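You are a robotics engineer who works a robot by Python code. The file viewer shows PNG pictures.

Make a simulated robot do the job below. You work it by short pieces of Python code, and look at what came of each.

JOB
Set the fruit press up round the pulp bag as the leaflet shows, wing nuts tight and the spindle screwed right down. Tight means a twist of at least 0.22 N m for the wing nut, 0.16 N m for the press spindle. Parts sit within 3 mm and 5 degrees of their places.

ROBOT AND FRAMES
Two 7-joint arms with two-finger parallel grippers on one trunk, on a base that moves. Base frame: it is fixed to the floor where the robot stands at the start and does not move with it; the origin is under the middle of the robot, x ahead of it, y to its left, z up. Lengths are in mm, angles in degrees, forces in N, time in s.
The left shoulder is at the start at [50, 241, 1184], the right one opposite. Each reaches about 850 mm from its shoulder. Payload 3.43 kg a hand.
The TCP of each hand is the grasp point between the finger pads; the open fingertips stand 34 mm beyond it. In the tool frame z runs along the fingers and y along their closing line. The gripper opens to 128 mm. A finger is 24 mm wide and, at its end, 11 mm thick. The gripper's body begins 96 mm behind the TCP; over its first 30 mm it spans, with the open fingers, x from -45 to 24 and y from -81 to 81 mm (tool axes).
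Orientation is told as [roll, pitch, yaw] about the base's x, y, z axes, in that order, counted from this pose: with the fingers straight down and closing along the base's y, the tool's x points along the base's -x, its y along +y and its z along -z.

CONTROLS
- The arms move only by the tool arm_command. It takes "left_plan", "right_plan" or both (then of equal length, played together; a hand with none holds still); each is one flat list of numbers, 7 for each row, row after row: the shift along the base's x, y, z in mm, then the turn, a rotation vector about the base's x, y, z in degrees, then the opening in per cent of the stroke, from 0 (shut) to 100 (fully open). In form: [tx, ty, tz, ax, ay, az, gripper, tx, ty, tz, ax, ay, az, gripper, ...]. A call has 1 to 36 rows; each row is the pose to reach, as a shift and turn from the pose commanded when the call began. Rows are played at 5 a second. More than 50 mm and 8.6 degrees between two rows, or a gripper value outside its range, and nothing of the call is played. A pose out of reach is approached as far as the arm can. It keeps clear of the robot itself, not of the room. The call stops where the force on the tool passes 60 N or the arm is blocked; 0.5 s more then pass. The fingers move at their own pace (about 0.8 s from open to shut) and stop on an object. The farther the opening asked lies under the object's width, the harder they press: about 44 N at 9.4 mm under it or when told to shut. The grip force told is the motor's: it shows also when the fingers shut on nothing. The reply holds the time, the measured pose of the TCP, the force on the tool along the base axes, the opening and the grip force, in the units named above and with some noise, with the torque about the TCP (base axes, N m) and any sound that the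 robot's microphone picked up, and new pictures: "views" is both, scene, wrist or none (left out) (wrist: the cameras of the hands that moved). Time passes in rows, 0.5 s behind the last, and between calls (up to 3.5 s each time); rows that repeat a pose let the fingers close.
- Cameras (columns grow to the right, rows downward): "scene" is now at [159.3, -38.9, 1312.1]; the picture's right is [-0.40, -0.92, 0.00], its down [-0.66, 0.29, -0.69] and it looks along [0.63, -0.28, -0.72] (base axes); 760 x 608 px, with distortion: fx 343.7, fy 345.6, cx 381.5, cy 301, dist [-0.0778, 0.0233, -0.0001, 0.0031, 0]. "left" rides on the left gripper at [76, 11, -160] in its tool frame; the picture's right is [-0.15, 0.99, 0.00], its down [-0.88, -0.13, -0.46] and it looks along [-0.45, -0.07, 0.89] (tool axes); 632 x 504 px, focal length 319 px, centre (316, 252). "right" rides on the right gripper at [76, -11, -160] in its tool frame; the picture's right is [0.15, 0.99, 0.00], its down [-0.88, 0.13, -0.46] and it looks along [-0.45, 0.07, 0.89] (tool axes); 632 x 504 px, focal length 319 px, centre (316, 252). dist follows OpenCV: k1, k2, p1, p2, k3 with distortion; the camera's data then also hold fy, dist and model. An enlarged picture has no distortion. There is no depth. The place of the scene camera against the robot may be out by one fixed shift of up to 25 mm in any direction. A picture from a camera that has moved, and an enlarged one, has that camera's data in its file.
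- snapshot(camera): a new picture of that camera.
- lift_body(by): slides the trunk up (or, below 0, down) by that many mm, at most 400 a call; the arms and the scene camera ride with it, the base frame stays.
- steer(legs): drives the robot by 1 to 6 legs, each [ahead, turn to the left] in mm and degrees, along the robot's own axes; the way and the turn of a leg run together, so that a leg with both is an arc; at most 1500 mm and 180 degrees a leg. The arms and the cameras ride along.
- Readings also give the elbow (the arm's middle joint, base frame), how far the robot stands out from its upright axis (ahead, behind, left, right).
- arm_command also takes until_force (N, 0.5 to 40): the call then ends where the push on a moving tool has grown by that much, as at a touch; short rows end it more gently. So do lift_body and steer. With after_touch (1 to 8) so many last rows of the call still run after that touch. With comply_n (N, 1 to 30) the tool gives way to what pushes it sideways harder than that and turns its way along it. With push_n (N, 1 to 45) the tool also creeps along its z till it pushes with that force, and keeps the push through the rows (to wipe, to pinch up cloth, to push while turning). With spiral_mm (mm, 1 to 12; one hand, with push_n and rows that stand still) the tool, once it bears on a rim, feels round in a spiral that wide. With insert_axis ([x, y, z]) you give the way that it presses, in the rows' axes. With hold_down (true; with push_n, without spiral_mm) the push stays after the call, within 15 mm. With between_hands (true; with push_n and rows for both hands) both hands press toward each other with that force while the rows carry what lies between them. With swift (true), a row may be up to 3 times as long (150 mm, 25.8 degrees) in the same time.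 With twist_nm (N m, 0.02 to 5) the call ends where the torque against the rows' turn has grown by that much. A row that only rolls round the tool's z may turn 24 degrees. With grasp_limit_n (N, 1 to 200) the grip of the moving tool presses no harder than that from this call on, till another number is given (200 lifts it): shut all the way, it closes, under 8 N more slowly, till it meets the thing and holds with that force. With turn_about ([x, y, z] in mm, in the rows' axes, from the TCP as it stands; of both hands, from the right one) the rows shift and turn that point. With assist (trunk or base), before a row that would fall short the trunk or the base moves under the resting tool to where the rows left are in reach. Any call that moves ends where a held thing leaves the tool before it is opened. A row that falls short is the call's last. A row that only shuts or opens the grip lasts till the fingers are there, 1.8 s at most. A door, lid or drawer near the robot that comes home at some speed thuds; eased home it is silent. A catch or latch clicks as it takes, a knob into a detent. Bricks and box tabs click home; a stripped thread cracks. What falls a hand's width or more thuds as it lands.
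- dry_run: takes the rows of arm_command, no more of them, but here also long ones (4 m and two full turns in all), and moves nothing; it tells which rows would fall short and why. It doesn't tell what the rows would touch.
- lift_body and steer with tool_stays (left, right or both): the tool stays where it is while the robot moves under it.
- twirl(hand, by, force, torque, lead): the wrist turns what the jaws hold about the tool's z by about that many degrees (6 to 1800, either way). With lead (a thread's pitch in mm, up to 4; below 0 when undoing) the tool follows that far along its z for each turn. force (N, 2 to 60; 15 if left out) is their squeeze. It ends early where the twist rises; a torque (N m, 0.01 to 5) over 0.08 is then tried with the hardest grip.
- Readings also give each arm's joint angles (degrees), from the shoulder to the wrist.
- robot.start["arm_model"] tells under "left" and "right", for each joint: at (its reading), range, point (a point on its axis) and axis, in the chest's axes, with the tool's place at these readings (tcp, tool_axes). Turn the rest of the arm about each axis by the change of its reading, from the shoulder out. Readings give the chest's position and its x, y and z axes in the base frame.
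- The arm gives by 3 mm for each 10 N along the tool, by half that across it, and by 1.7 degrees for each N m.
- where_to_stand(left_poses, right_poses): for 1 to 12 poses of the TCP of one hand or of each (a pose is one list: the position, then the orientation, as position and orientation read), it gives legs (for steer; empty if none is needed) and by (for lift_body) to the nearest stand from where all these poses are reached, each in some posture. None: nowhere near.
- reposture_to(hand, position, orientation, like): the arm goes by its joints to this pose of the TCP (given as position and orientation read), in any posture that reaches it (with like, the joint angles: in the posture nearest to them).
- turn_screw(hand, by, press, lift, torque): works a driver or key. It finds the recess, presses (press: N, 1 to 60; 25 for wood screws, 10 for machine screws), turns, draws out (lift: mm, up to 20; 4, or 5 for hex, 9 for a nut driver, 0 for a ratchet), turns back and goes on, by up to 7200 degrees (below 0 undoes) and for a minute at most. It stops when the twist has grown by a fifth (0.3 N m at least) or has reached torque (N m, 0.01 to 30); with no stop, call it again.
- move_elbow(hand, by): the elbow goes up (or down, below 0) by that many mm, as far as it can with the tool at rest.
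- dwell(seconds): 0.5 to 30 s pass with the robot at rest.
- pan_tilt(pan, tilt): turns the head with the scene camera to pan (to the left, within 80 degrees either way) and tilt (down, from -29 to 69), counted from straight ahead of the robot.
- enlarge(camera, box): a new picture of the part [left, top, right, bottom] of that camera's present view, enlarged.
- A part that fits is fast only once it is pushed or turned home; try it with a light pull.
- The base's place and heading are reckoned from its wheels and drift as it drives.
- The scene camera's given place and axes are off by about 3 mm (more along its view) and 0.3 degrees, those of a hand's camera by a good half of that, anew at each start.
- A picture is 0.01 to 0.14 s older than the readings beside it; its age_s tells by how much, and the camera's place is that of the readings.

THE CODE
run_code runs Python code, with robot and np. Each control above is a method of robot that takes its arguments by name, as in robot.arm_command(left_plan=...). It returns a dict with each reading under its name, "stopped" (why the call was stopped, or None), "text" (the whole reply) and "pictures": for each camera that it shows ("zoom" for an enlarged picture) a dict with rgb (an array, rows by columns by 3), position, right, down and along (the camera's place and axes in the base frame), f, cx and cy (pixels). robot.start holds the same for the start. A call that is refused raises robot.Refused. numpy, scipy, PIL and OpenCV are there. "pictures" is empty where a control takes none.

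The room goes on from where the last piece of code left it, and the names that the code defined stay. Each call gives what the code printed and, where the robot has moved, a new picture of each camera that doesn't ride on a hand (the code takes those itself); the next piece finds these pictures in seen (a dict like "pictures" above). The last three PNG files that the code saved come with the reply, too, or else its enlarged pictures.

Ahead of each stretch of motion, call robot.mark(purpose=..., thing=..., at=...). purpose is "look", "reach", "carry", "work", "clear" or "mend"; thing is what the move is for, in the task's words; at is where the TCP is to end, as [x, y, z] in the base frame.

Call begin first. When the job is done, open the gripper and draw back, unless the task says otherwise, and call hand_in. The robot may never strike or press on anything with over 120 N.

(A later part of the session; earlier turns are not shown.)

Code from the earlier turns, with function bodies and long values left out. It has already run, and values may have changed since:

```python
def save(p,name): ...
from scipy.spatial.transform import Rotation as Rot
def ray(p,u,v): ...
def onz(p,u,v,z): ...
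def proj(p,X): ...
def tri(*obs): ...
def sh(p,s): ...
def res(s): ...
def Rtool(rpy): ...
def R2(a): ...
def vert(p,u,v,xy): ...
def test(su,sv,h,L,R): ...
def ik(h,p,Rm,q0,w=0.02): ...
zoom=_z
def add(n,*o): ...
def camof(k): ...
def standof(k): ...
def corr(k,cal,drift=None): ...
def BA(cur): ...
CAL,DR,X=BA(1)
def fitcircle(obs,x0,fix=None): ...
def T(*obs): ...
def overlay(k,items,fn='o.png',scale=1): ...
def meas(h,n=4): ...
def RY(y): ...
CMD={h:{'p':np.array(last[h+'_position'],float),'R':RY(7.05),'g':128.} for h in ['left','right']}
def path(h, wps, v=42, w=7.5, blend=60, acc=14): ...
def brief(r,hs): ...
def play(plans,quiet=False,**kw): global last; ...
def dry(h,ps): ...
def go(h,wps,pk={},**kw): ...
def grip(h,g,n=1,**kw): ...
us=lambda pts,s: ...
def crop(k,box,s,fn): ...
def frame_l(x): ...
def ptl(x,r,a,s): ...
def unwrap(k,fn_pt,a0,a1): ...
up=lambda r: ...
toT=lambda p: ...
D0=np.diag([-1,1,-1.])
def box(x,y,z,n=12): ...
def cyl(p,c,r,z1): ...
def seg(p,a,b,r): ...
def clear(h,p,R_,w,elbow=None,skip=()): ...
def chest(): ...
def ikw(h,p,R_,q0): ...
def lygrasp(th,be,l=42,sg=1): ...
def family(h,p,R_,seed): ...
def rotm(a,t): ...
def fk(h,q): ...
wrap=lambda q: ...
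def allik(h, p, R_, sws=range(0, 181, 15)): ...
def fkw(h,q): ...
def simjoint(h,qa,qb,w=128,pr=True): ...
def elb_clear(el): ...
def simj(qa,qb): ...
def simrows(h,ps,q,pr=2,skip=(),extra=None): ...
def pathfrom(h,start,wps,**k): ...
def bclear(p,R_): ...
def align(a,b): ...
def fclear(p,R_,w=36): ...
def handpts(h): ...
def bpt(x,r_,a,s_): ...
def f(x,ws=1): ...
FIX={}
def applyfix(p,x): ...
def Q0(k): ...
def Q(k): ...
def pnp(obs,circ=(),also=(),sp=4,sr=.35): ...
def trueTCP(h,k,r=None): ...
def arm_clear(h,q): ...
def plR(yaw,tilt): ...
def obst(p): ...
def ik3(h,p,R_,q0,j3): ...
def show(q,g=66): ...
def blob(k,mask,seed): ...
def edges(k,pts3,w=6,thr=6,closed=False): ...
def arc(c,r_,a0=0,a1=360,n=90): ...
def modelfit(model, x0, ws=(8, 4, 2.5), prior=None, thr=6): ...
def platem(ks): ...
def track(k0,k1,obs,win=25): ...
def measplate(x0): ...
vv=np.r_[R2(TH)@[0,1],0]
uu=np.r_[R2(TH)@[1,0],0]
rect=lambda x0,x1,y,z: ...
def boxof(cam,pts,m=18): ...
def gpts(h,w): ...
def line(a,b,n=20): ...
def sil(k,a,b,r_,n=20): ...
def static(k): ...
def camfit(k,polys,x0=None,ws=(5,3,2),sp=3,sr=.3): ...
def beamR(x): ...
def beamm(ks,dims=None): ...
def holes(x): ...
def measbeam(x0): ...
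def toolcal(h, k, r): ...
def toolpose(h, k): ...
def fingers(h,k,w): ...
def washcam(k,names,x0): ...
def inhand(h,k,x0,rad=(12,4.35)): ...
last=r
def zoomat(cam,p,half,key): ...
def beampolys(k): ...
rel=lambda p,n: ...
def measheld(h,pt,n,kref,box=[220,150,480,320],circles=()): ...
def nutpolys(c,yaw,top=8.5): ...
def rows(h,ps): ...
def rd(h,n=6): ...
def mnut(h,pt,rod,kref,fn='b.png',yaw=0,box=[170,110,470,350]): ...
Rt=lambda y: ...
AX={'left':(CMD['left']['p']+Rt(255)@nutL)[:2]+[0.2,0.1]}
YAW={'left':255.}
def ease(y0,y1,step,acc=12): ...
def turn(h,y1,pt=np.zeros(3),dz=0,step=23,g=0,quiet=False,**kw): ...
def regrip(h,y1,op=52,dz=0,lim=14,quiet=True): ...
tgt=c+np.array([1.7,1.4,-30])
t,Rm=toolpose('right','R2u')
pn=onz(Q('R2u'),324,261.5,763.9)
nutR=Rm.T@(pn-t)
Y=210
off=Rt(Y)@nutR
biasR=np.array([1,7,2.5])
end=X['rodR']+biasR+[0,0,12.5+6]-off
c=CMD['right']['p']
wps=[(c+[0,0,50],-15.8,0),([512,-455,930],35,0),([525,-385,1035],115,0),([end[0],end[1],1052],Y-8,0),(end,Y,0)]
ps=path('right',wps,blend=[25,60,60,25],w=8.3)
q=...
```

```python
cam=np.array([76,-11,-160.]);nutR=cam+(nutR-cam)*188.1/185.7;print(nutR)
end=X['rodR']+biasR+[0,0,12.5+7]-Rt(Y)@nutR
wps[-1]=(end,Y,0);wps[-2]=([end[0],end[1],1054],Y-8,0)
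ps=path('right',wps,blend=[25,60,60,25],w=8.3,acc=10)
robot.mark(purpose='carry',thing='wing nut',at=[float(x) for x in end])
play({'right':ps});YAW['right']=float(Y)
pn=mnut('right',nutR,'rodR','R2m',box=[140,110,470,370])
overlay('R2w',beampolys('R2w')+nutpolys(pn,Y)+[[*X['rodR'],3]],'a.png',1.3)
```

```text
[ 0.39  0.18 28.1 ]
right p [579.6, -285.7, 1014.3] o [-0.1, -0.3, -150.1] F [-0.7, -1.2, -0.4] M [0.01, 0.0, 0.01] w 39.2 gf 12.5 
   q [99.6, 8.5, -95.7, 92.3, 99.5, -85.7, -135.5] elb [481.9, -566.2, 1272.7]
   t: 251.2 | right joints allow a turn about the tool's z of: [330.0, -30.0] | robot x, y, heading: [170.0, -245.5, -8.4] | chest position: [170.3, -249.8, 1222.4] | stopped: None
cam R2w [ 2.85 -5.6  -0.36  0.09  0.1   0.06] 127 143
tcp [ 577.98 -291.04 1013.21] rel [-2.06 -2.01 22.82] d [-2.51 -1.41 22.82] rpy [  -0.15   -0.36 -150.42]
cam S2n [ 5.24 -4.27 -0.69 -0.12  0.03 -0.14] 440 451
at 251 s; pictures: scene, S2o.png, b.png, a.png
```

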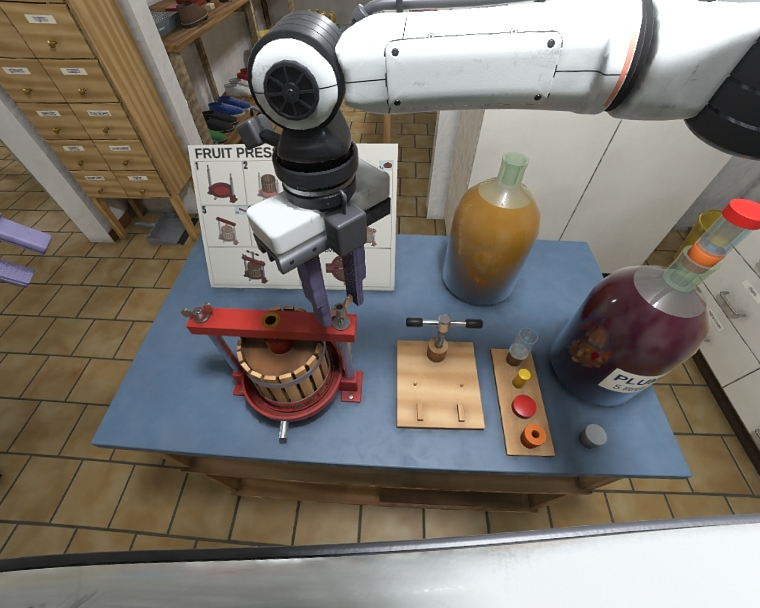

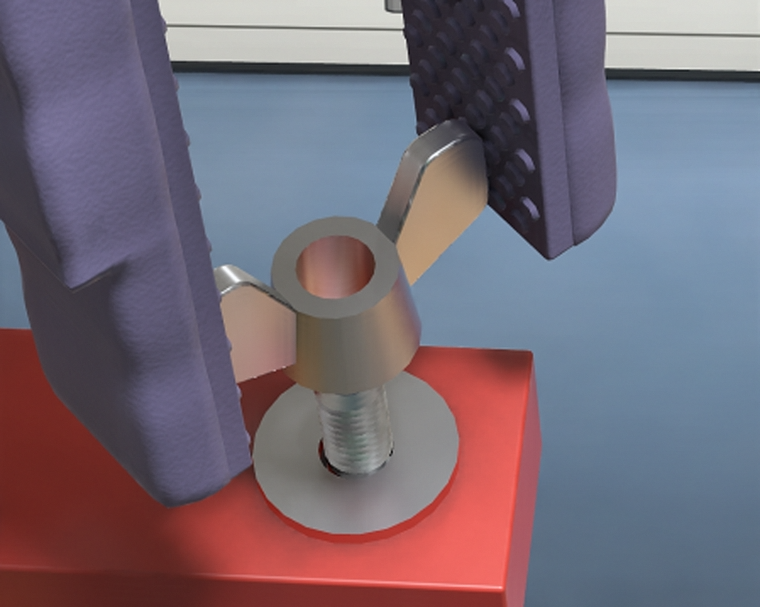

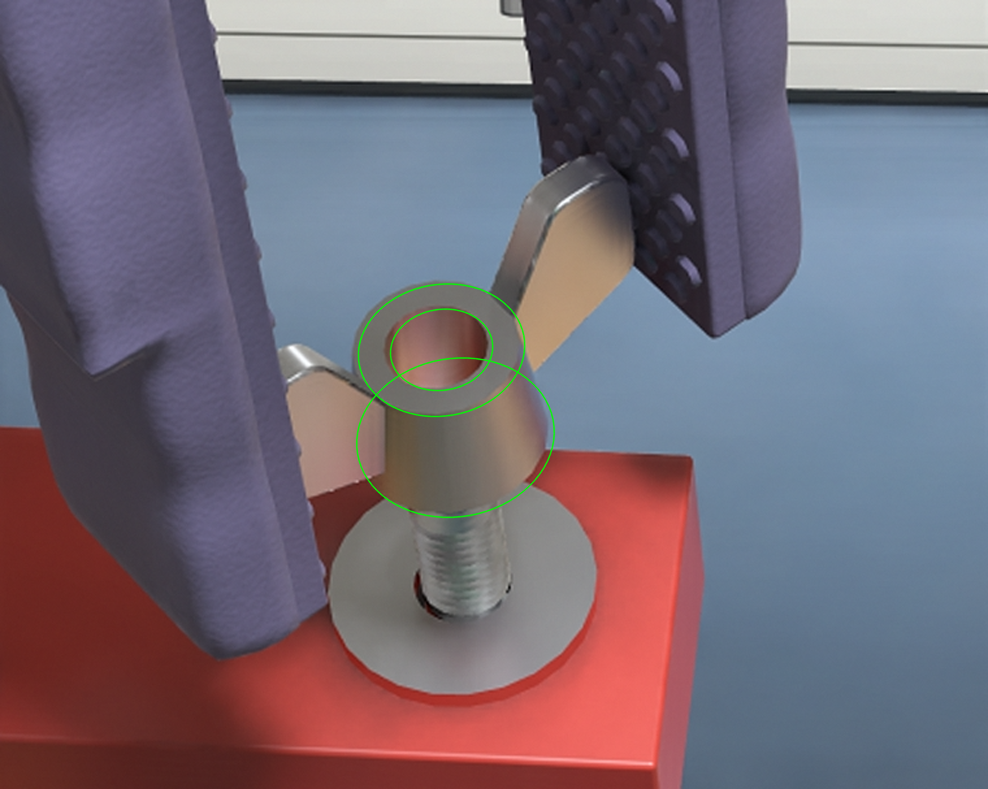

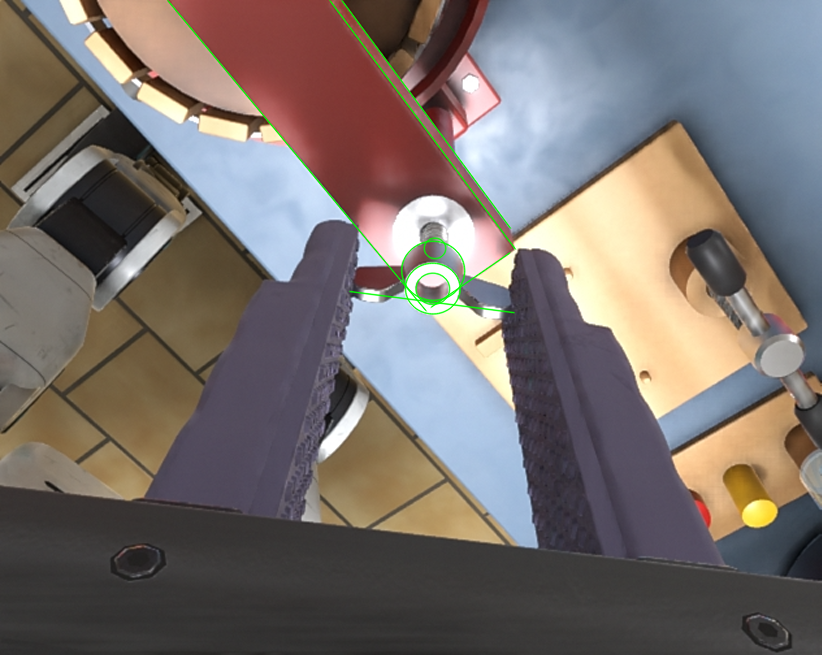

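```python
c=CMD['right']['p'].copy();print(c);tgt=c+np.array([2.0,0.7,-7])
play({'right':[(c+(tgt-c)*s,RY(Y),0) for s in (.4,.8,1)]})
pn=mnut('right',nutR,'rodR','R2w',box=[140,110,470,370])
zoomat('left',X['bush']+[0,0,10],110,'L2n');camfit('L2n',beampolys('L2n'),FIX['L2m'],ws=(14,8,4,2.5),sp=4,sr=.1)
zoomat('left',X['rodR']+[0,0,5],26,'L2p');FIX['L2p']=FIX['L2n']
overlay('L2p',nutpolys(pn,Y)[:3]+[[*X['rodR'],3],[*X['rodR'][:2],948,4]],'a.png',1.3)
```

```text
[ 581.29 -282.65 1012.38]
right p [581.6, -285.0, 1005.2] o [0.0, -0.3, -149.7] F [-0.3, -0.2, 0.3] M [-0.02, -0.01, -0.03] w 39.2 gf 12.0 
   q [98.8, 8.5, -96.2, 92.2, 98.7, -85.1, -136.1] elb [483.9, -570.2, 1266.8]
   t: 252.1 | right joints allow a turn about the tool's z of: [330.0, -30.0] | robot x, y, heading: [170.0, -245.6, -8.4] | chest position: [170.3, -249.9, 1222.4] | stopped: None
cam R2w [ 3.23 -3.6  -1.2   0.09  0.09  0.07] 124 137
tcp [ 579.47 -291.59 1005.73] rel [-0.46 -2.25 15.34] d [-1.02 -2.06 15.34] rpy [   0.03   -0.47 -150.02]
cam S2n [ 5.28 -4.33 -0.69 -0.12  0.03 -0.14] 438 450
cam L2n [ 3.28 -0.94 -3.64 -0.04  0.05 -0.13] 461 477
at 252 s; pictures: scene, L2n.png, L2p.png, a.png
```

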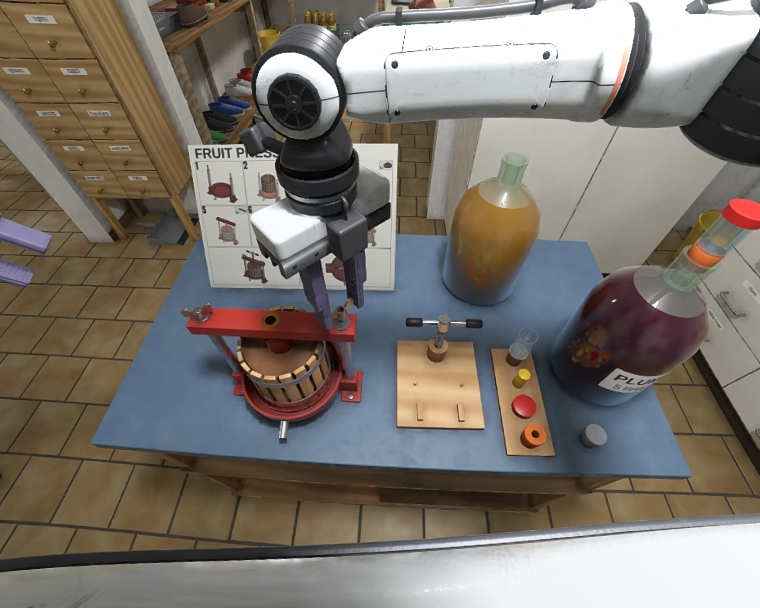

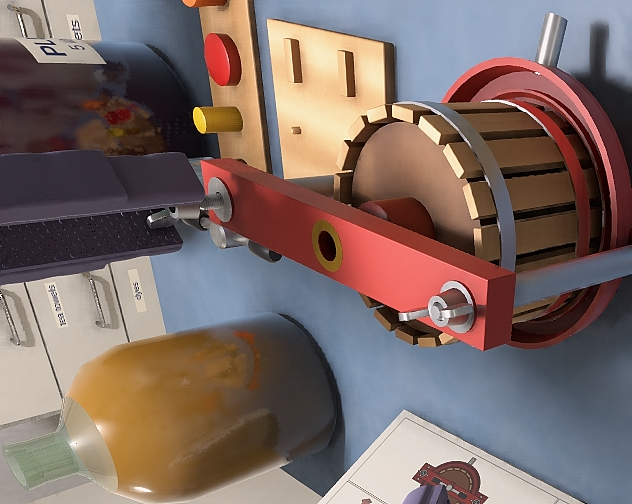

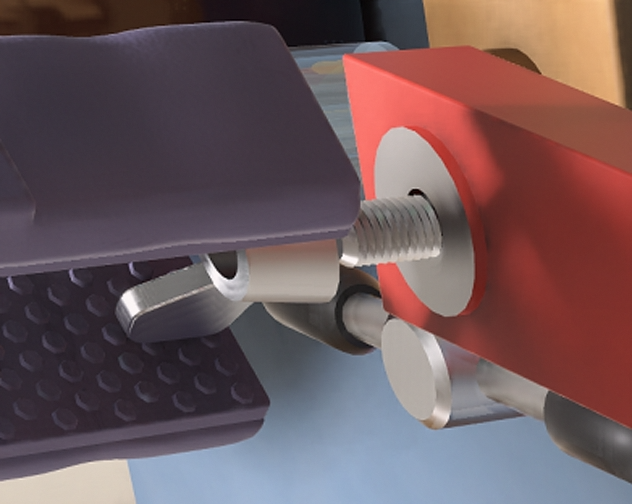

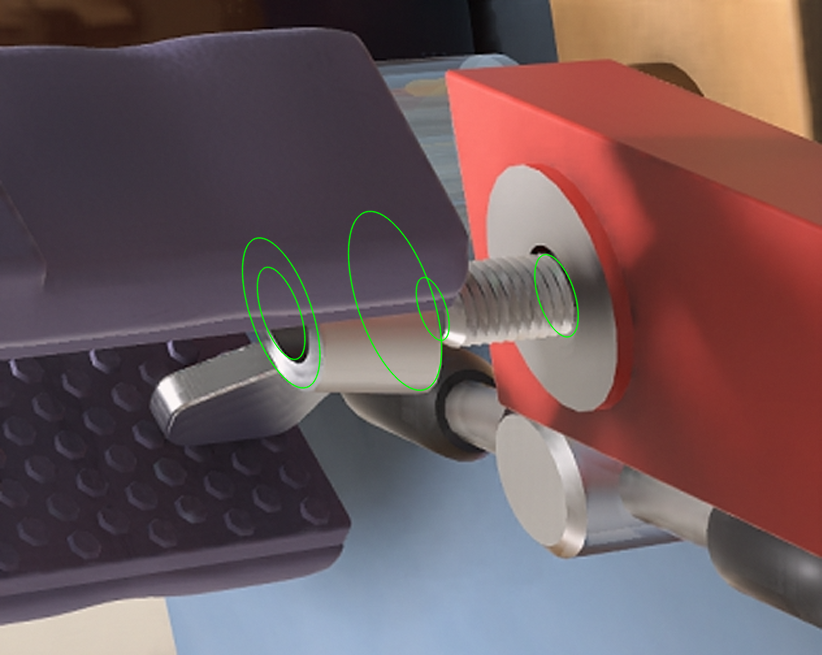

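```python
overlay('S2o',nutpolys(pn,Y)[:3]+[[*X['rodR'][:2],948,4]]+beampolys('S2o')[:4],'b.png',1.3)
```

```text
at 252 s; pictures: b.png
```

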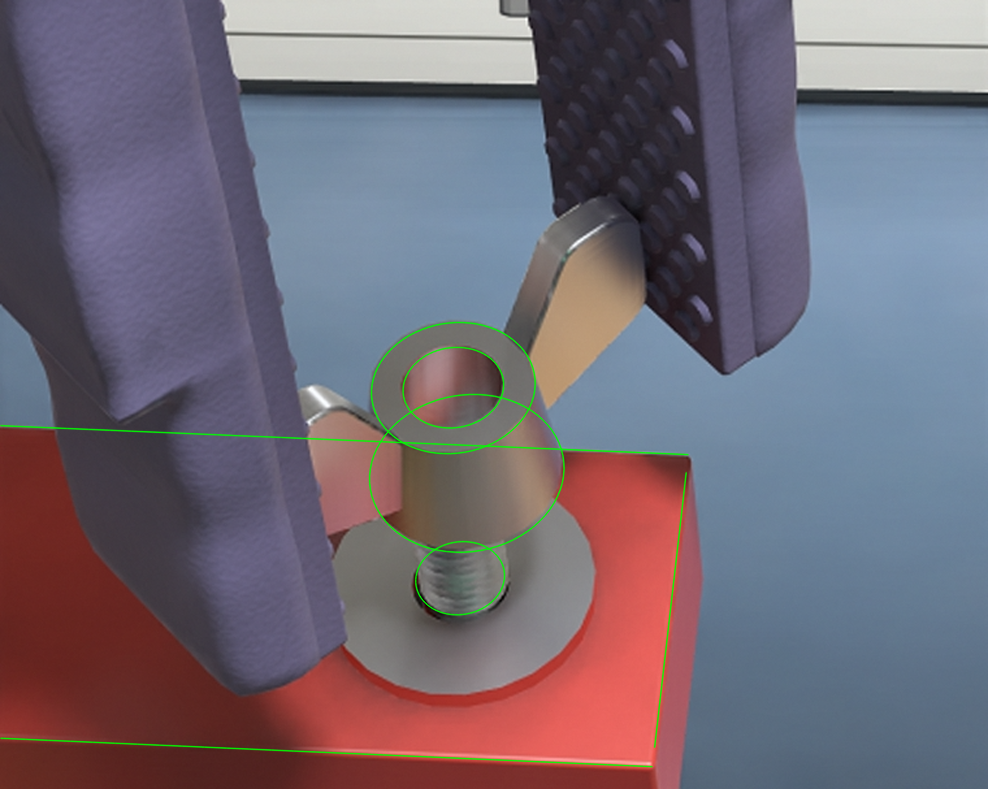

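```python
c=CMD['right']['p'].copy();tgt=c+np.array([0.8,1.8,-1.2])
play({'right':[(c+(tgt-c)*s,RY(Y),0) for s in (.6,1)]})
pn=mnut('right',nutR,'rodR','R2w',box=[140,110,470,370])
d=(X['rodR']-0.3*vv-0.1*uu-pn)[:2];print(d)
if np.linalg.norm(d)<0.8:
    c0=CMD['right']['p']+np.r_[d*.7,0];zs=np.arange(1,16)*0.9
    r=play({'right':[(c0+[0,0,-z],RY(Y),0) for z in zs]},until_force=3.5)
    pn=mnut('right',nutR,'rodR','R2w',box=[140,110,470,370]);zoom('right',[265,185,365,265],'R2y')
```

```text
right p [582.9, -282.1, 1006.6] o [-0.1, -0.3, -149.7] F [-0.3, -0.7, 0.1] M [0.0, -0.04, 0.0] w 39.2 gf 12.3 
   q [98.6, 7.9, -96.1, 91.5, 98.6, -85.1, -136.1] elb [481.4, -562.6, 1267.7]
   t: 252.9 | right joints allow a turn about the tool's z of: [330.0, -30.0] | robot x, y, heading: [170.0, -245.6, -8.4] | chest position: [170.3, -249.8, 1222.4] | stopped: None
cam R2w [ 1.9  -5.61 -1.19  0.08  0.08  0.08] 132 144
tcp [ 580.51 -288.78 1004.74] rel [-0.11  0.82 14.35] d [ 0.1   0.82 14.35] rpy [  -0.01   -0.26 -150.03]
cam S2n [ 5.23 -4.36 -0.63 -0.11  0.03 -0.15] 427 448
[-0.27 -1.08]
at 253 s; pictures: scene, S2n.png, S2o.png, b.png
```

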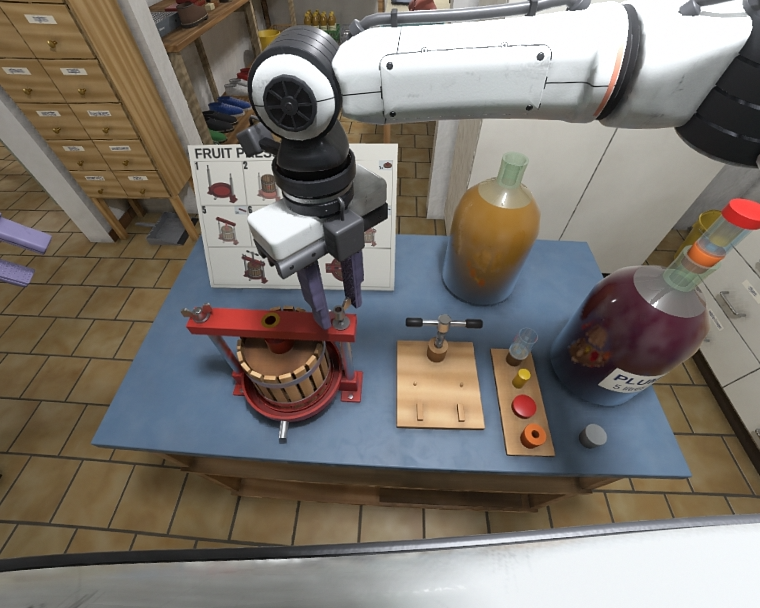

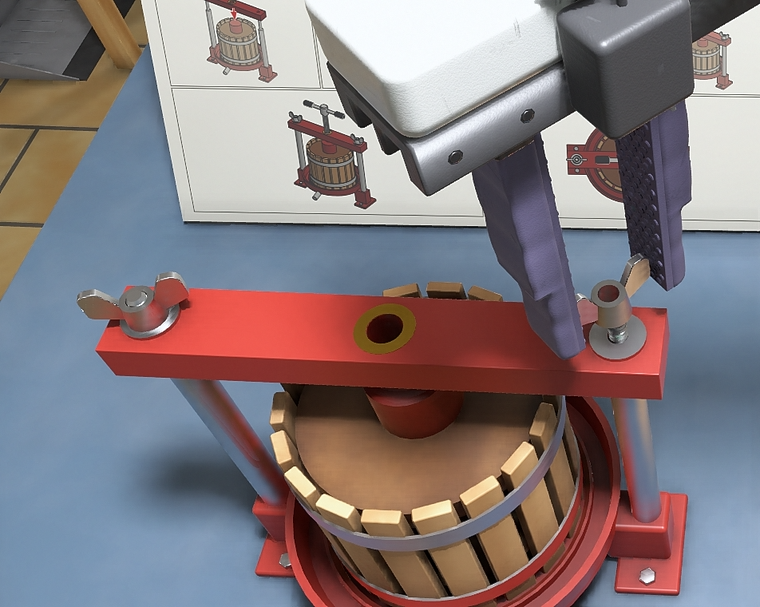

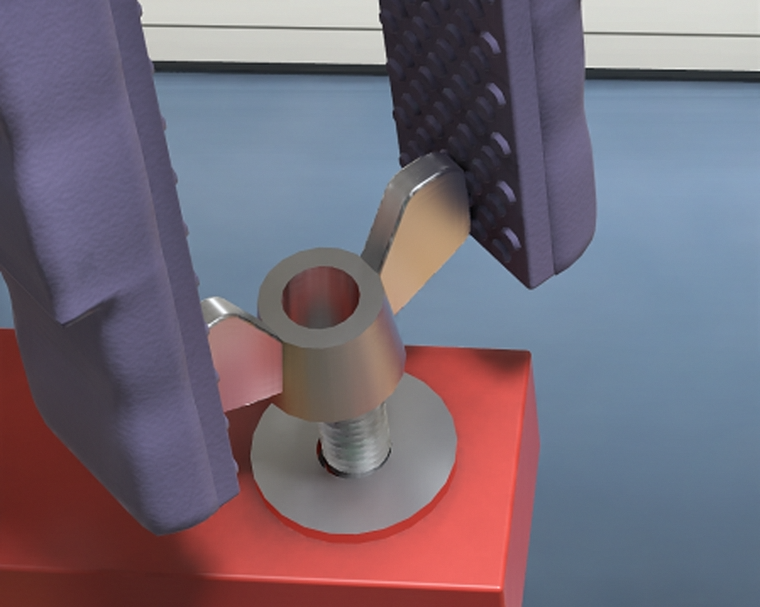

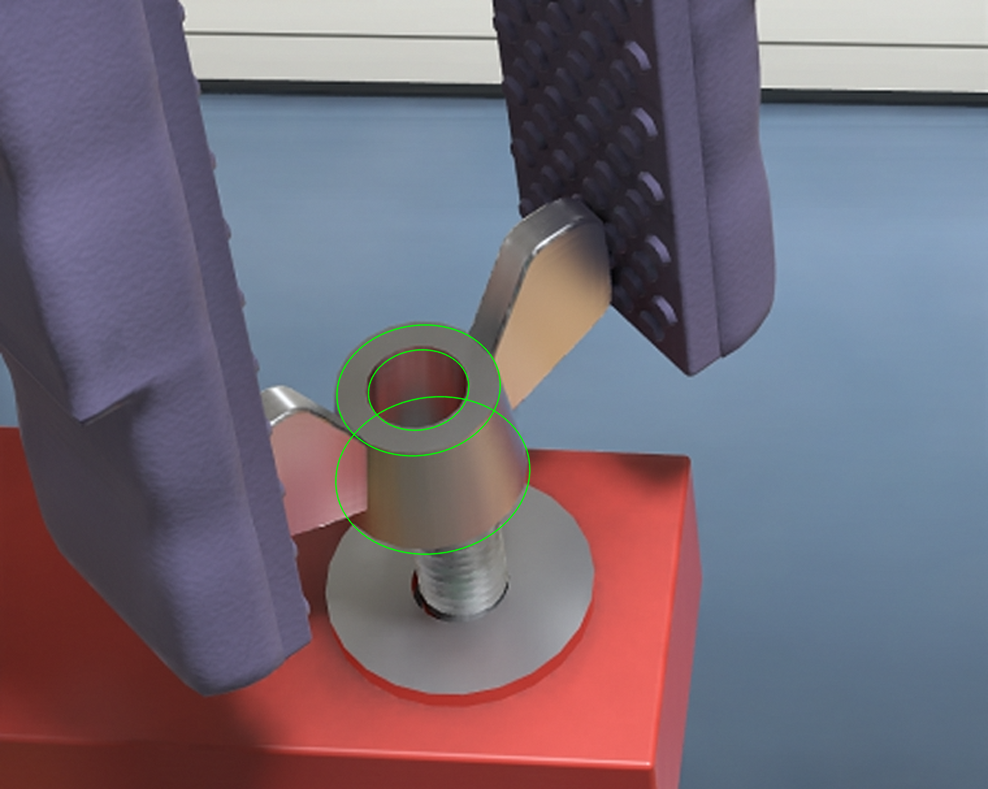

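```python
c0=CMD['right']['p']+np.r_[d*.6,0];zs=np.arange(1,17)*0.9-0.5
r=play({'right':[(c0+[0,0,-z],RY(Y),0) for z in zs]},until_force=3.5)
pn=mnut('right',nutR,'rodR','R2w',box=[140,110,470,370]);zoom('right',[265,185,365,265],'R2y');print(c0)
```

```text
right p [582.9, -282.5, 1003.7] o [0.0, -0.3, -149.7] F [-0.6, -1.5, 0.3] M [-0.03, 0.02, -0.01] w 39.2 gf 12.5 
   q [98.3, 8.0, -96.3, 91.7, 98.3, -84.9, -136.1] elb [482.6, -564.1, 1264.0]
   t: 254.7 | right joints allow a turn about the tool's z of: [330.0, -30.0] | robot x, y, heading: [170.0, -245.5, -8.4] | chest position: [170.2, -249.9, 1222.4] | stopped in row 6 (right hand): the force on the tool changed by as much as was asked; the commanded pose now lies on the row's line, as far along as the tool got | stopped: stopped in row 6 (right hand): the force on the tool changed by as much as was asked; the commanded pose now lies on the row's line, as far along as the tool got
cam R2w [ 3.85 -4.47 -1.07  0.08  0.07  0.07] 131 138
tcp [ 580.47 -289.21 1002.1 ] rel [-0.06  0.34 11.72] d [ 0.03  0.35 11.72] rpy [   0.01   -0.35 -150.03]
cam S2n [ 5.26 -4.28 -0.71 -0.11  0.03 -0.14] 432 455
[ 583.93 -280.8  1004.18]
at 255 s; pictures: scene, S2o.png, b.png, R2y.png
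```

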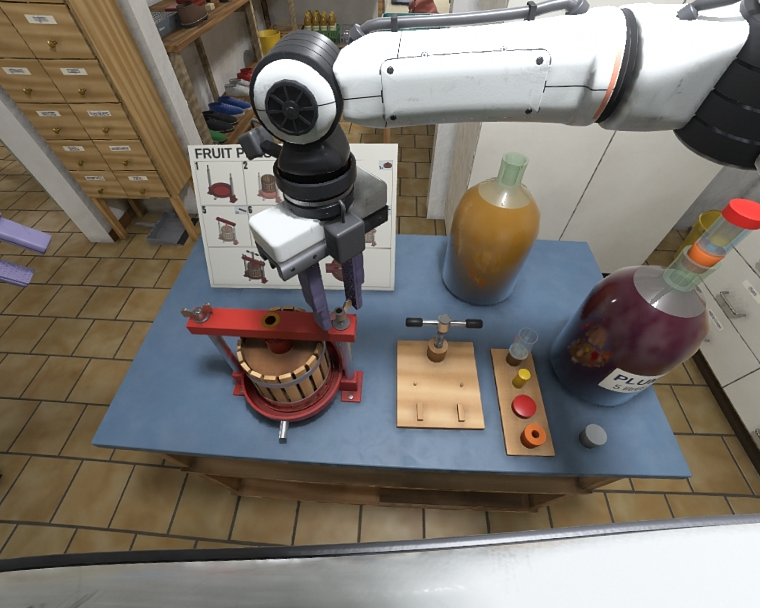

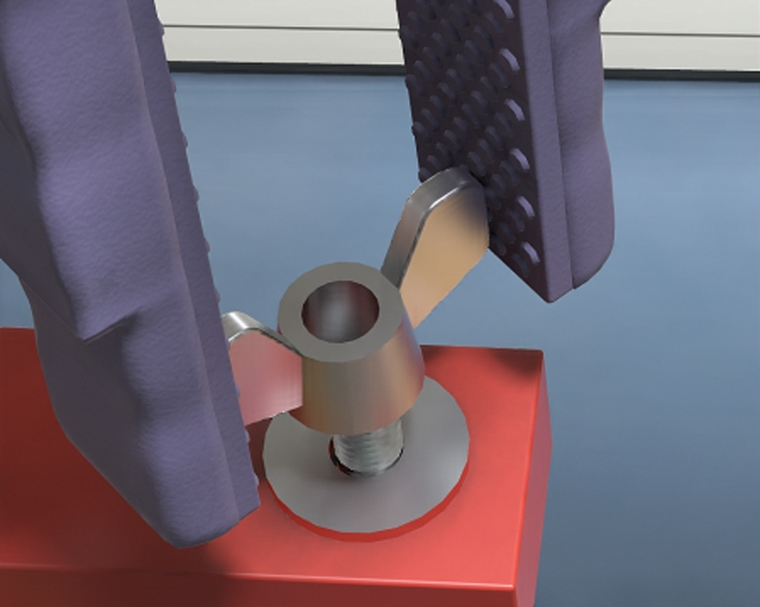

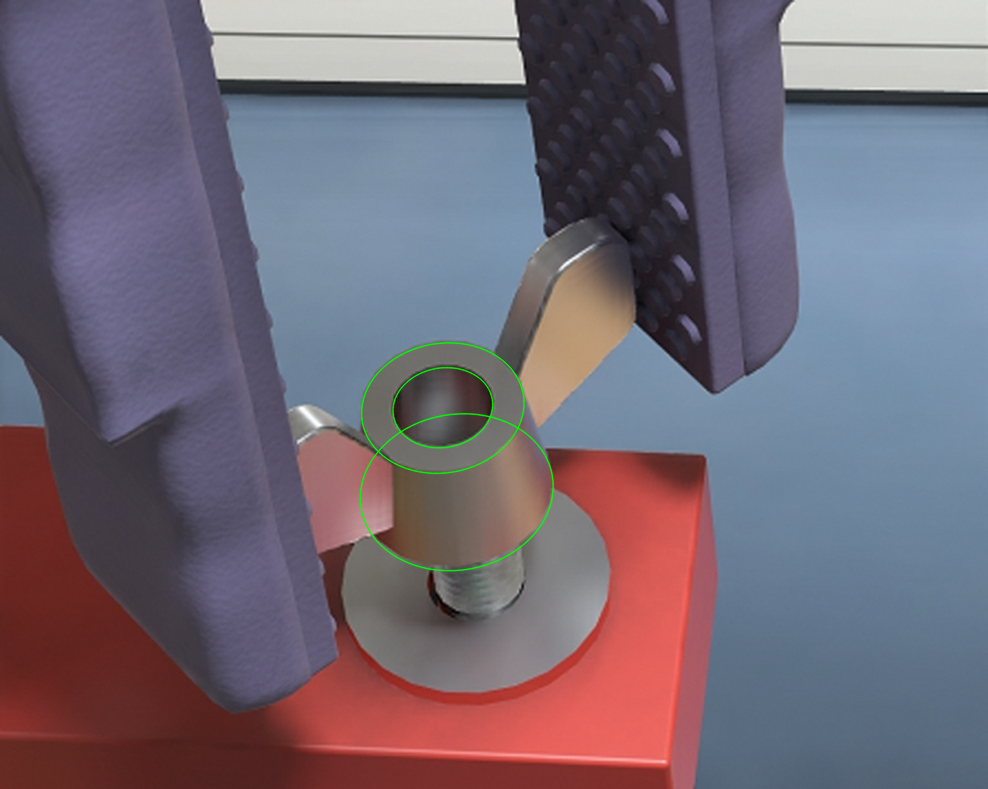

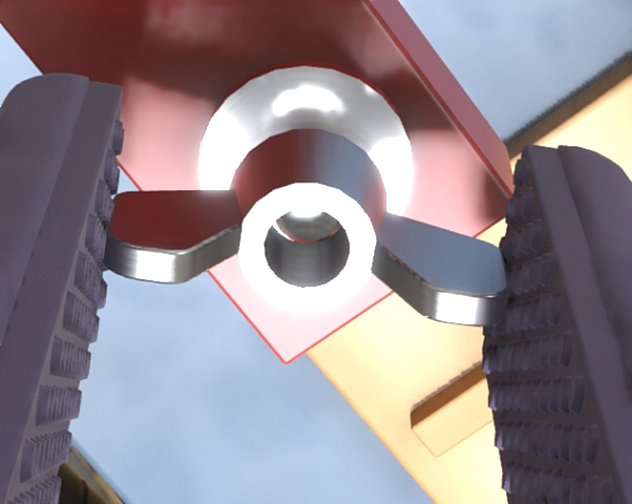

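```python
CMD['right']={'p':c0+[0,0,-3.5],'R':RY(Y),'g':0}
c0=CMD['right']['p']-0.6*vv;zs=np.arange(0,14)*0.9
r=play({'right':[(c0+[0,0,-z],RY(Y),0) for z in zs]},until_force=4)
pn=mnut('right',nutR,'rodR','R2w',box=[140,110,470,370]);zoom('right',[265,185,365,265],'R2y');print(c0)
```

```text
right p [581.8, -285.0, 995.9] o [-0.1, -0.2, -149.7] F [-0.8, 0.5, 0.0] M [0.06, 0.04, 0.02] w 39.2 gf 11.9 
   q [97.4, 8.3, -96.7, 92.1, 97.3, -84.3, -135.9] elb [483.9, -564.1, 1262.1]
   t: 257.6 | right joints allow a turn about the tool's z of: [330.0, -30.0] | robot x, y, heading: [170.0, -245.6, -8.4] | chest position: [170.3, -249.8, 1222.3] | stopped in row 12 (right hand): the force on the tool changed by as much as was asked; the commanded pose now lies on the row's line, as far along as the tool got | stopped: stopped in row 12 (right hand): the force on the tool changed by as much as was asked; the commanded pose now lies on the row's line, as far along as the tool got
cam R2w [ 3.89 -6.5  -0.58  0.07  0.06  0.06] 132 144
tcp [ 579.99 -289.97  993.68] rel [-0.36 -0.44  3.3 ] d [-0.46 -0.33  3.3 ] rpy [  -0.13   -0.29 -149.96]
cam S2n [ 5.26 -4.28 -0.69 -0.11  0.03 -0.15] 434 450
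[ 583.78 -281.38 1000.68]
at 258 s; pictures: scene, S2o.png, b.png, R2y.png
```

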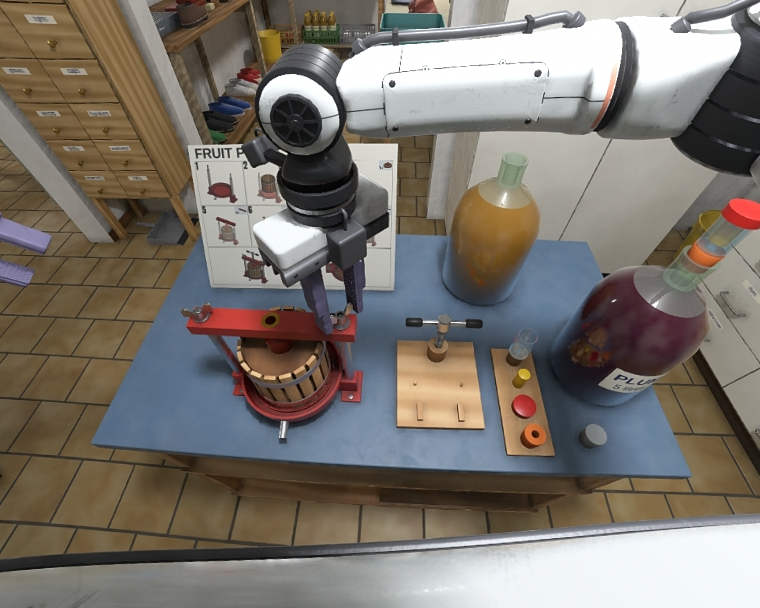

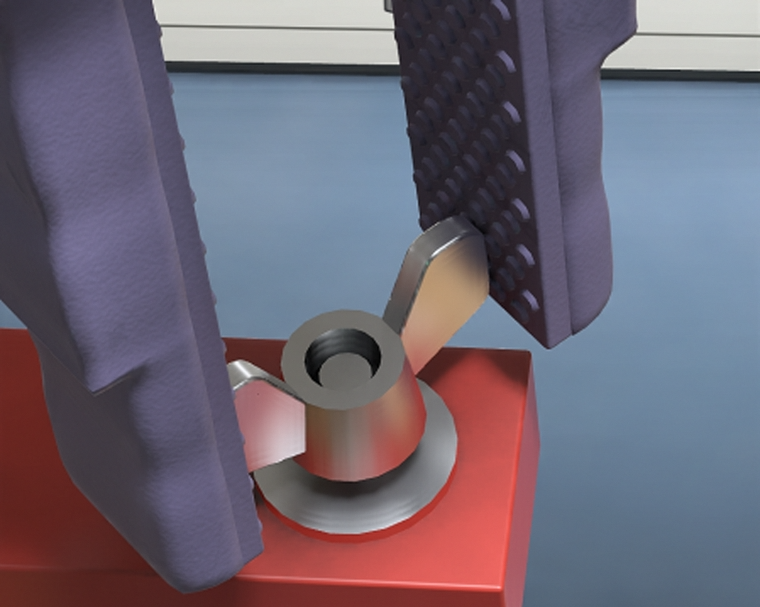

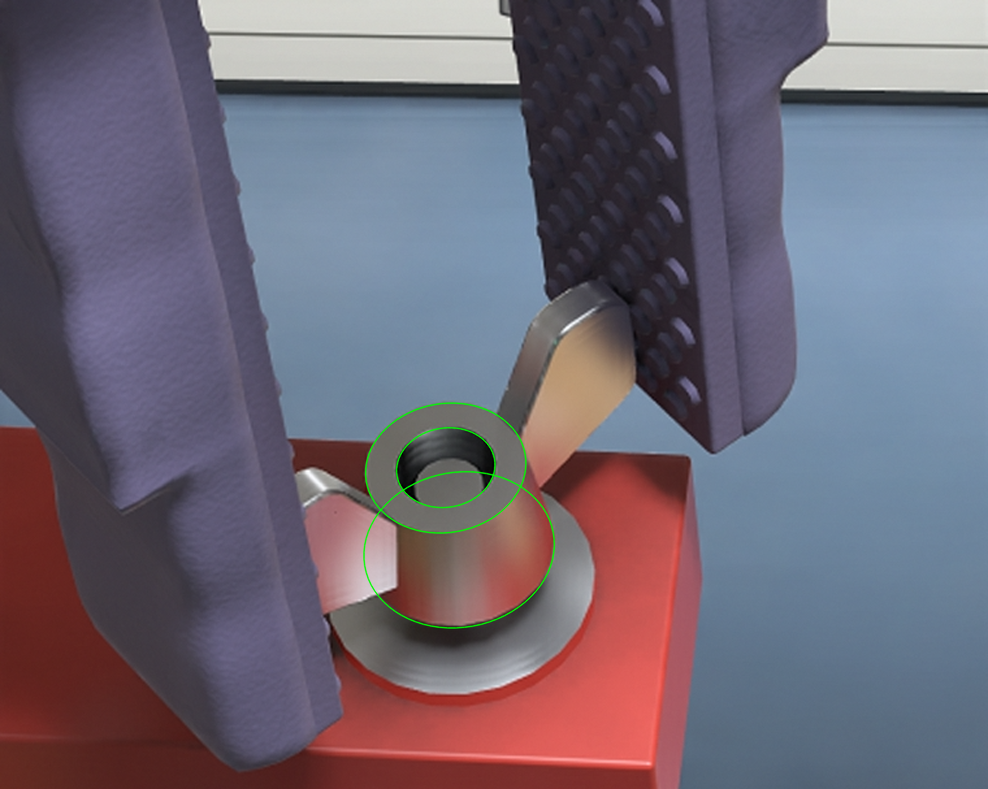

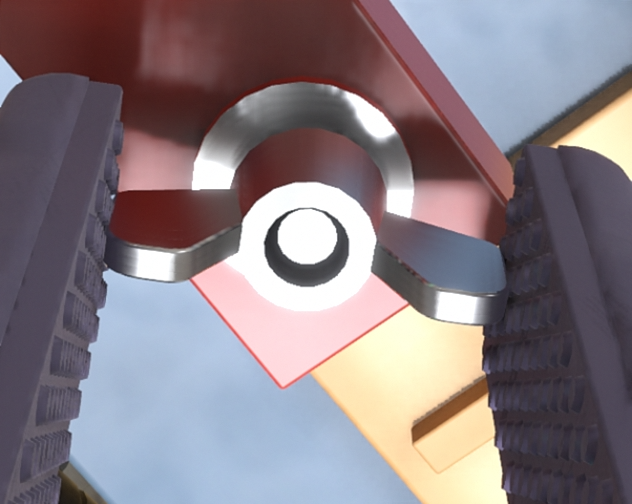

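```python
CMD['right']={'p':c0+[0,0,-8.8],'R':RY(Y),'g':0}
AX['right']=(CMD['right']['p']+Rt(Y)@nutR)[:2]+[0.0,0.1];YAW['right']=float(Y)
ZOFF={'left':0,'right':-2.0}
def turn(h,y1,pt=np.zeros(3),dz=0,step=23,g=0,quiet=False,**kw):
    y0=YAW[h];z0=CMD[h]['p'][2]
    pos=lambda y:np.r_[AX[h]-(Rt(y)@pt)[:2],z0+dz*(y-y0)/(y1-y0)]
    ps=[(pos(y),RY(float(y)),g) for y in ease(y0,y1,step)]
    r=play({h:ps},quiet=quiet,**kw);y=y1
    if r['stopped']:
        yr=r[h+'_orientation'][2];mid=(y0+y1)/2;y=yr+360*round((mid-yr)/360)
    p=pos(y)
    if 'push_n' in kw: p[2]=r[h+'_position'][2]-0.3*r[h+'_contact_force'][2]+ZOFF[h]
    CMD[h]={'p':p,'R':RY(float(y)),'g':g};YAW[h]=float(y);return r
robot.mark(purpose='work',thing='wing nut',at=[float(AX['right'][0]),float(AX['right'][1]),989.])
r=turn('right',-45,nutR,step=18,push_n=3,twist_nm=0.15)
for i in range(3):
    if r['stopped']: break
    r=regrip('right',135,dz=1.3)
    if abs(r['right_gripper_width']-39.1)>1.2: brief(r,['right']);break
    r=turn('right',-45,step=22,push_n=2.5,twist_nm=0.12)
zoom('right',[265,185,365,265],'R2y');print(i,YAW)
zoomat('left',X['rodR']+[0,0,0],26,'L2p')
```

```text
right p [582.3, -283.9, 993.6] o [-0.1, 0.2, -44.9] F [-2.2, 2.1, 2.5] M [0.08, 0.05, 0.05] w 39.2 gf 12.2 
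   q [98.4, 8.3, -98.1, 92.3, 98.3, -82.9, 119.2] elb [482.0, -565.4, 1262.6]
   t: 261.0 | right joints allow a turn about the tool's z of: [50.0, -290.0] | robot x, y, heading: [170.0, -245.5, -8.4] | chest position: [169.9, -249.6, 1222.4] | stopped: None
right p [581.4, -283.4, 993.8] o [-0.1, -0.2, -44.8] F [-2.3, 0.0, 2.8] M [-0.05, 0.13, 0.01] w 39.2 gf 12.6 
   q [91.2, 8.6, -90.0, 92.4, 91.1, -90.3, 120.1] elb [486.1, -565.8, 1226.6]
   t: 268.5 | right joints allow a turn about the tool's z of: [50.0, -290.0] | robot x, y, heading: [170.0, -245.6, -8.4] | chest position: [169.3, -247.5, 1221.1] | stopped: None
right p [580.8, -282.5, 990.7] o [-0.1, 0.0, -44.7] F [-5.2, 0.7, 2.1] M [-0.1, 0.19, -0.01] w 39.2 gf 12.0 
   q [84.6, 8.2, -83.2, 92.3, 84.9, -96.3, 119.7] elb [485.2, -564.7, 1195.6]
   t: 275.2 | right joints allow a turn about the tool's z of: [50.0, -290.0] | robot x, y, heading: [170.0, -245.5, -8.4] | chest position: [169.6, -248.7, 1224.1] | stopped: None
right p [582.6, -283.2, 991.4] o [0.1, 0.0, -45.2] F [-2.6, 0.6, 1.5] M [0.02, 0.05, 0.03] w 39.2 gf 11.5 
   q [77.7, 7.3, -76.1, 92.6, 77.9, -102.5, 119.1] elb [479.4, -561.7, 1166.4]
   t: 282.2 | right joints allow a turn about the tool's z of: [50.0, -290.0] | robot x, y, heading: [170.0, -245.6, -8.4] | chest position: [169.4, -249.5, 1226.7] | stopped: None
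2 {'left': 15.3, 'right': -45.0}
at 282 s; pictures: scene, R2y.png, L2p.png
```

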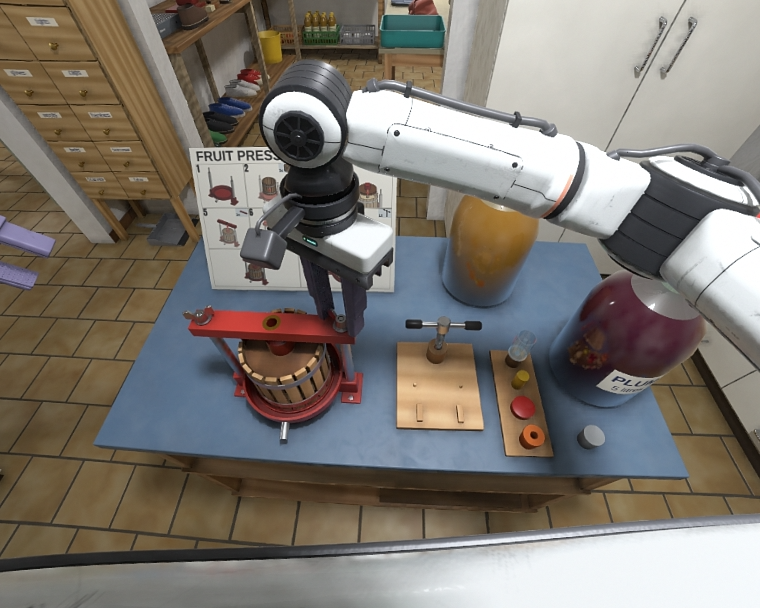

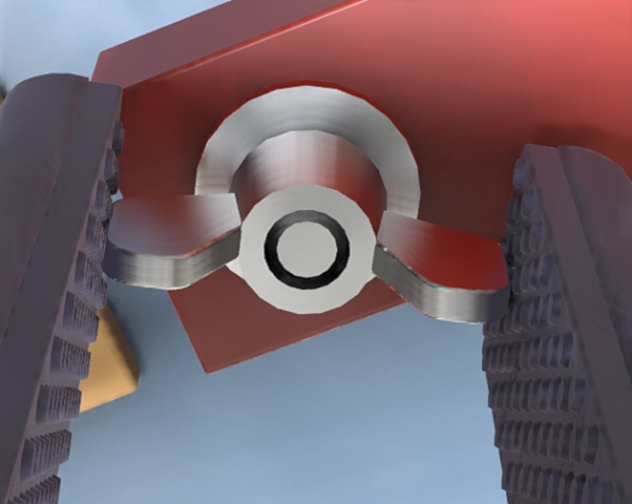

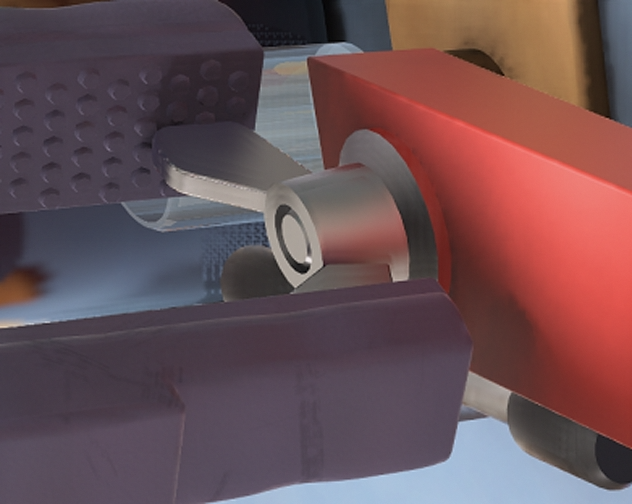

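```python
AX['right']=AX['right']+[-0.5,0.1]
show(np.array(last['right_joint angles']),40)
for i in range(2):
    r=regrip('right',135,dz=1.0)
    if abs(r['right_gripper_width']-39.1)>1.2: brief(r,['right']);break
    print(r['right_elbow'])
    r=turn('right',-45,step=22 if i==0 else 16,push_n=2.5,twist_nm=0.12)
    show(np.array(last['right_joint angles']),40)
    if r['stopped'] or r['right_elbow'][2]<1090: break
zoom('right',[265,185,365,265],'R2y');print(i,YAW)
zoomat('left',X['rodR']+[0,0,0],26,'L2p')
```

```text
[ 581. -284.  991.] [  78.    7.  -76.   93.   78. -102.  119.] [ 480. -561. 1166.] (133, 113, 123) [(8, 'fing', 'rodR'), (125, 'body', 'rodR')]
[484.8, -566.0, 1201.4]
right p [581.4, -284.2, 991.9] o [0.1, -0.7, -44.8] F [3.1, -1.8, 1.3] M [0.01, -0.15, 0.03] w 39.2 gf 11.9 
   q [75.0, 6.7, -73.8, 93.0, 74.6, -104.9, 118.2] elb [481.1, -554.6, 1156.0]
   t: 289.0 | right joints allow a turn about the tool's z of: [50.0, -290.0] | robot x, y, heading: [170.0, -245.6, -8.4] | chest position: [170.6, -249.8, 1230.9] | stopped: None
    [ 582. -285.  991.] [  75.    7.  -74.   93.   75. -105.  118.] [ 479. -558. 1156.] (133, 113, 123) [(8, 'fing', 'rodR'), (125, 'body', 'rodR')]
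[482.6, -567.7, 1200.6]
right p [582.1, -284.1, 990.8] o [0.3, -0.7, -44.9] F [6.0, -3.4, -0.6] M [-0.06, -0.17, 0.04] w 39.2 gf 11.5 
   q [73.3, 6.3, -72.1, 93.1, 72.8, -106.3, 117.8] elb [476.7, -556.1, 1149.5]
   t: 297.3 | right joints allow a turn about the tool's z of: [50.0, -290.0] | robot x, y, heading: [170.0, -245.6, -8.4] | chest position: [170.7, -249.5, 1232.4] | stopped: None
    [ 582. -284.  991.] [  73.    6.  -72.   93.   73. -106.  118.] [ 477. -555. 1149.] (135, 115, 125) [(7, 'fing', 'rodR'), (125, 'body', 'rodR')]
1 {'left': 15.3, 'right': -45.0}
at 297 s; pictures: scene, R2y.png, L2p.png
```

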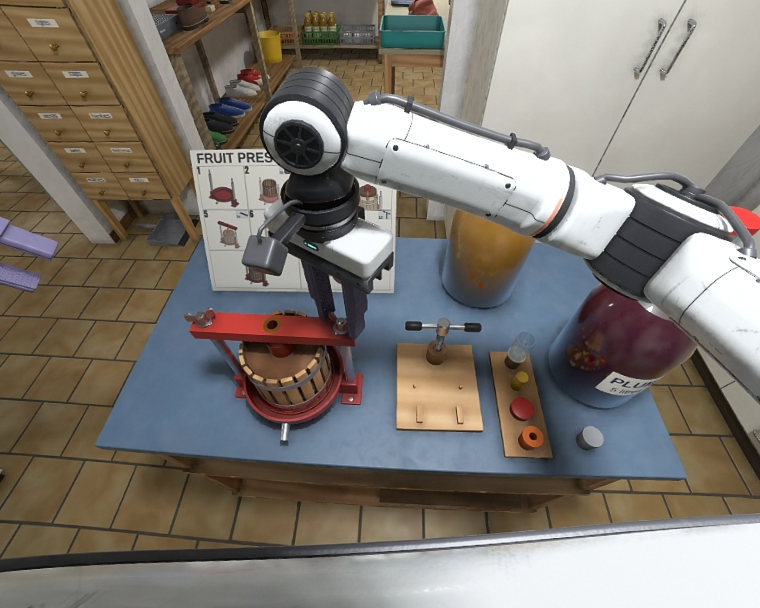

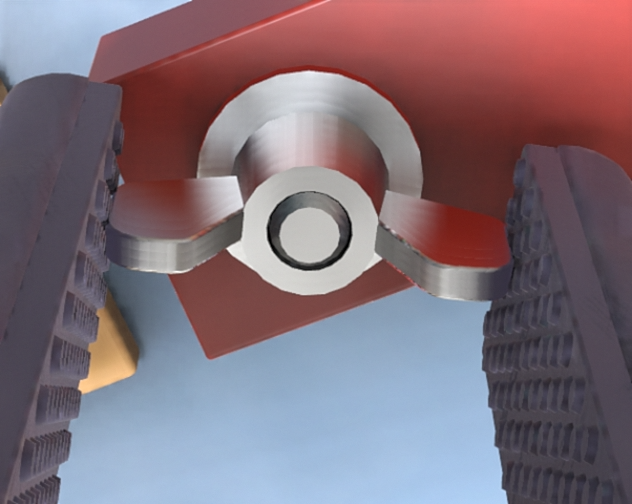

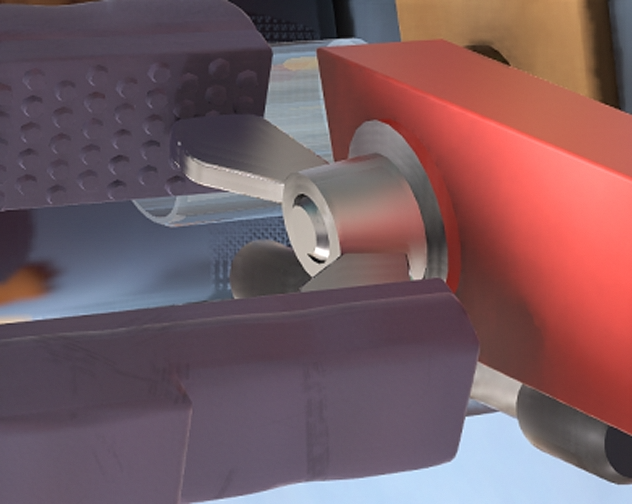

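```python
AX['right']=AX['right']+[0.6,-0.3]
for i in range(3):
    r=regrip('right',147,dz=0.0,lim=200,quiet=False)
    if abs(r['right_gripper_width']-38.6)>1.5: break
    r=turn('right',-33,step=10,dz=-0.65,twist_nm=0.15)
    if r['stopped']: break
zoom('right',[265,185,365,265],'R2y');print(i,YAW)
zoomat('left',X['rodR']+[0,0,0],26,'L2p');zoomat('scene',X['rodR']+[0,0,0],26,'S2o')
```

```text
right p [581.3, -283.6, 992.7] o [0.1, -0.5, 147.3] F [-0.4, -1.5, 2.1] M [-0.04, -0.01, 0.08] w 38.4 gf 44.2 
   q [84.3, 8.4, -84.2, 92.0, 85.0, -95.1, -72.8] elb [485.5, -568.3, 1203.9]
   t: 302.1 | right joints allow a turn about the tool's z of: [250.0, -100.0] | robot x, y, heading: [170.0, -245.6, -8.4] | chest position: [169.8, -249.5, 1232.5] | stopped: None
right p [582.7, -284.2, 992.3] o [0.0, -0.6, -33.0] F [3.6, -2.6, 3.9] M [-0.1, -0.18, 0.04] w 38.4 gf 44.1 
   q [78.6, 7.6, -77.9, 92.8, 78.4, -101.0, 107.3] elb [481.0, -563.1, 1172.9]
   t: 306.0 | right joints allow a turn about the tool's z of: [70.0, -280.0] | robot x, y, heading: [170.0, -245.6, -8.4] | chest position: [170.1, -249.4, 1232.4] | stopped: None
right p [579.9, -282.8, 991.1] o [0.0, -0.3, 147.1] F [0.3, -0.2, 0.1] M [0.0, -0.01, -0.01] w 38.4 gf 43.7 
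   q [84.0, 8.6, -84.1, 92.4, 84.6, -95.1, -72.4] elb [484.1, -570.1, 1201.6]
   t: 310.2 | right joints allow a turn about the tool's z of: [250.0, -100.0] | robot x, y, heading: [170.0, -245.5, -8.4] | chest position: [170.1, -249.2, 1232.0] | stopped: None
right p [583.4, -283.6, 990.1] o [0.0, -0.5, 34.8] F [0.4, 0.0, -0.2] M [0.02, -0.01, -0.11] w 38.4 gf 44.2 
   q [80.5, 8.2, -80.3, 92.8, 80.5, -98.3, 39.7] elb [482.0, -566.2, 1186.5]
   t: 313.2 | right joints allow a turn about the tool's z of: [130.0, -210.0] | robot x, y, heading: [169.9, -245.6, -8.4] | chest position: [170.1, -249.2, 1232.4] | stopped in row 13 (right hand): the torque grew by the amount asked; the commanded pose is now the measured one | stopped: stopped in row 13 (right hand): the torque grew by the amount asked; the commanded pose is now the measured one
1 {'left': 15.3, 'right': 34.8}
at 313 s; pictures: scene, R2y.png, L2p.png, S2o.png
```

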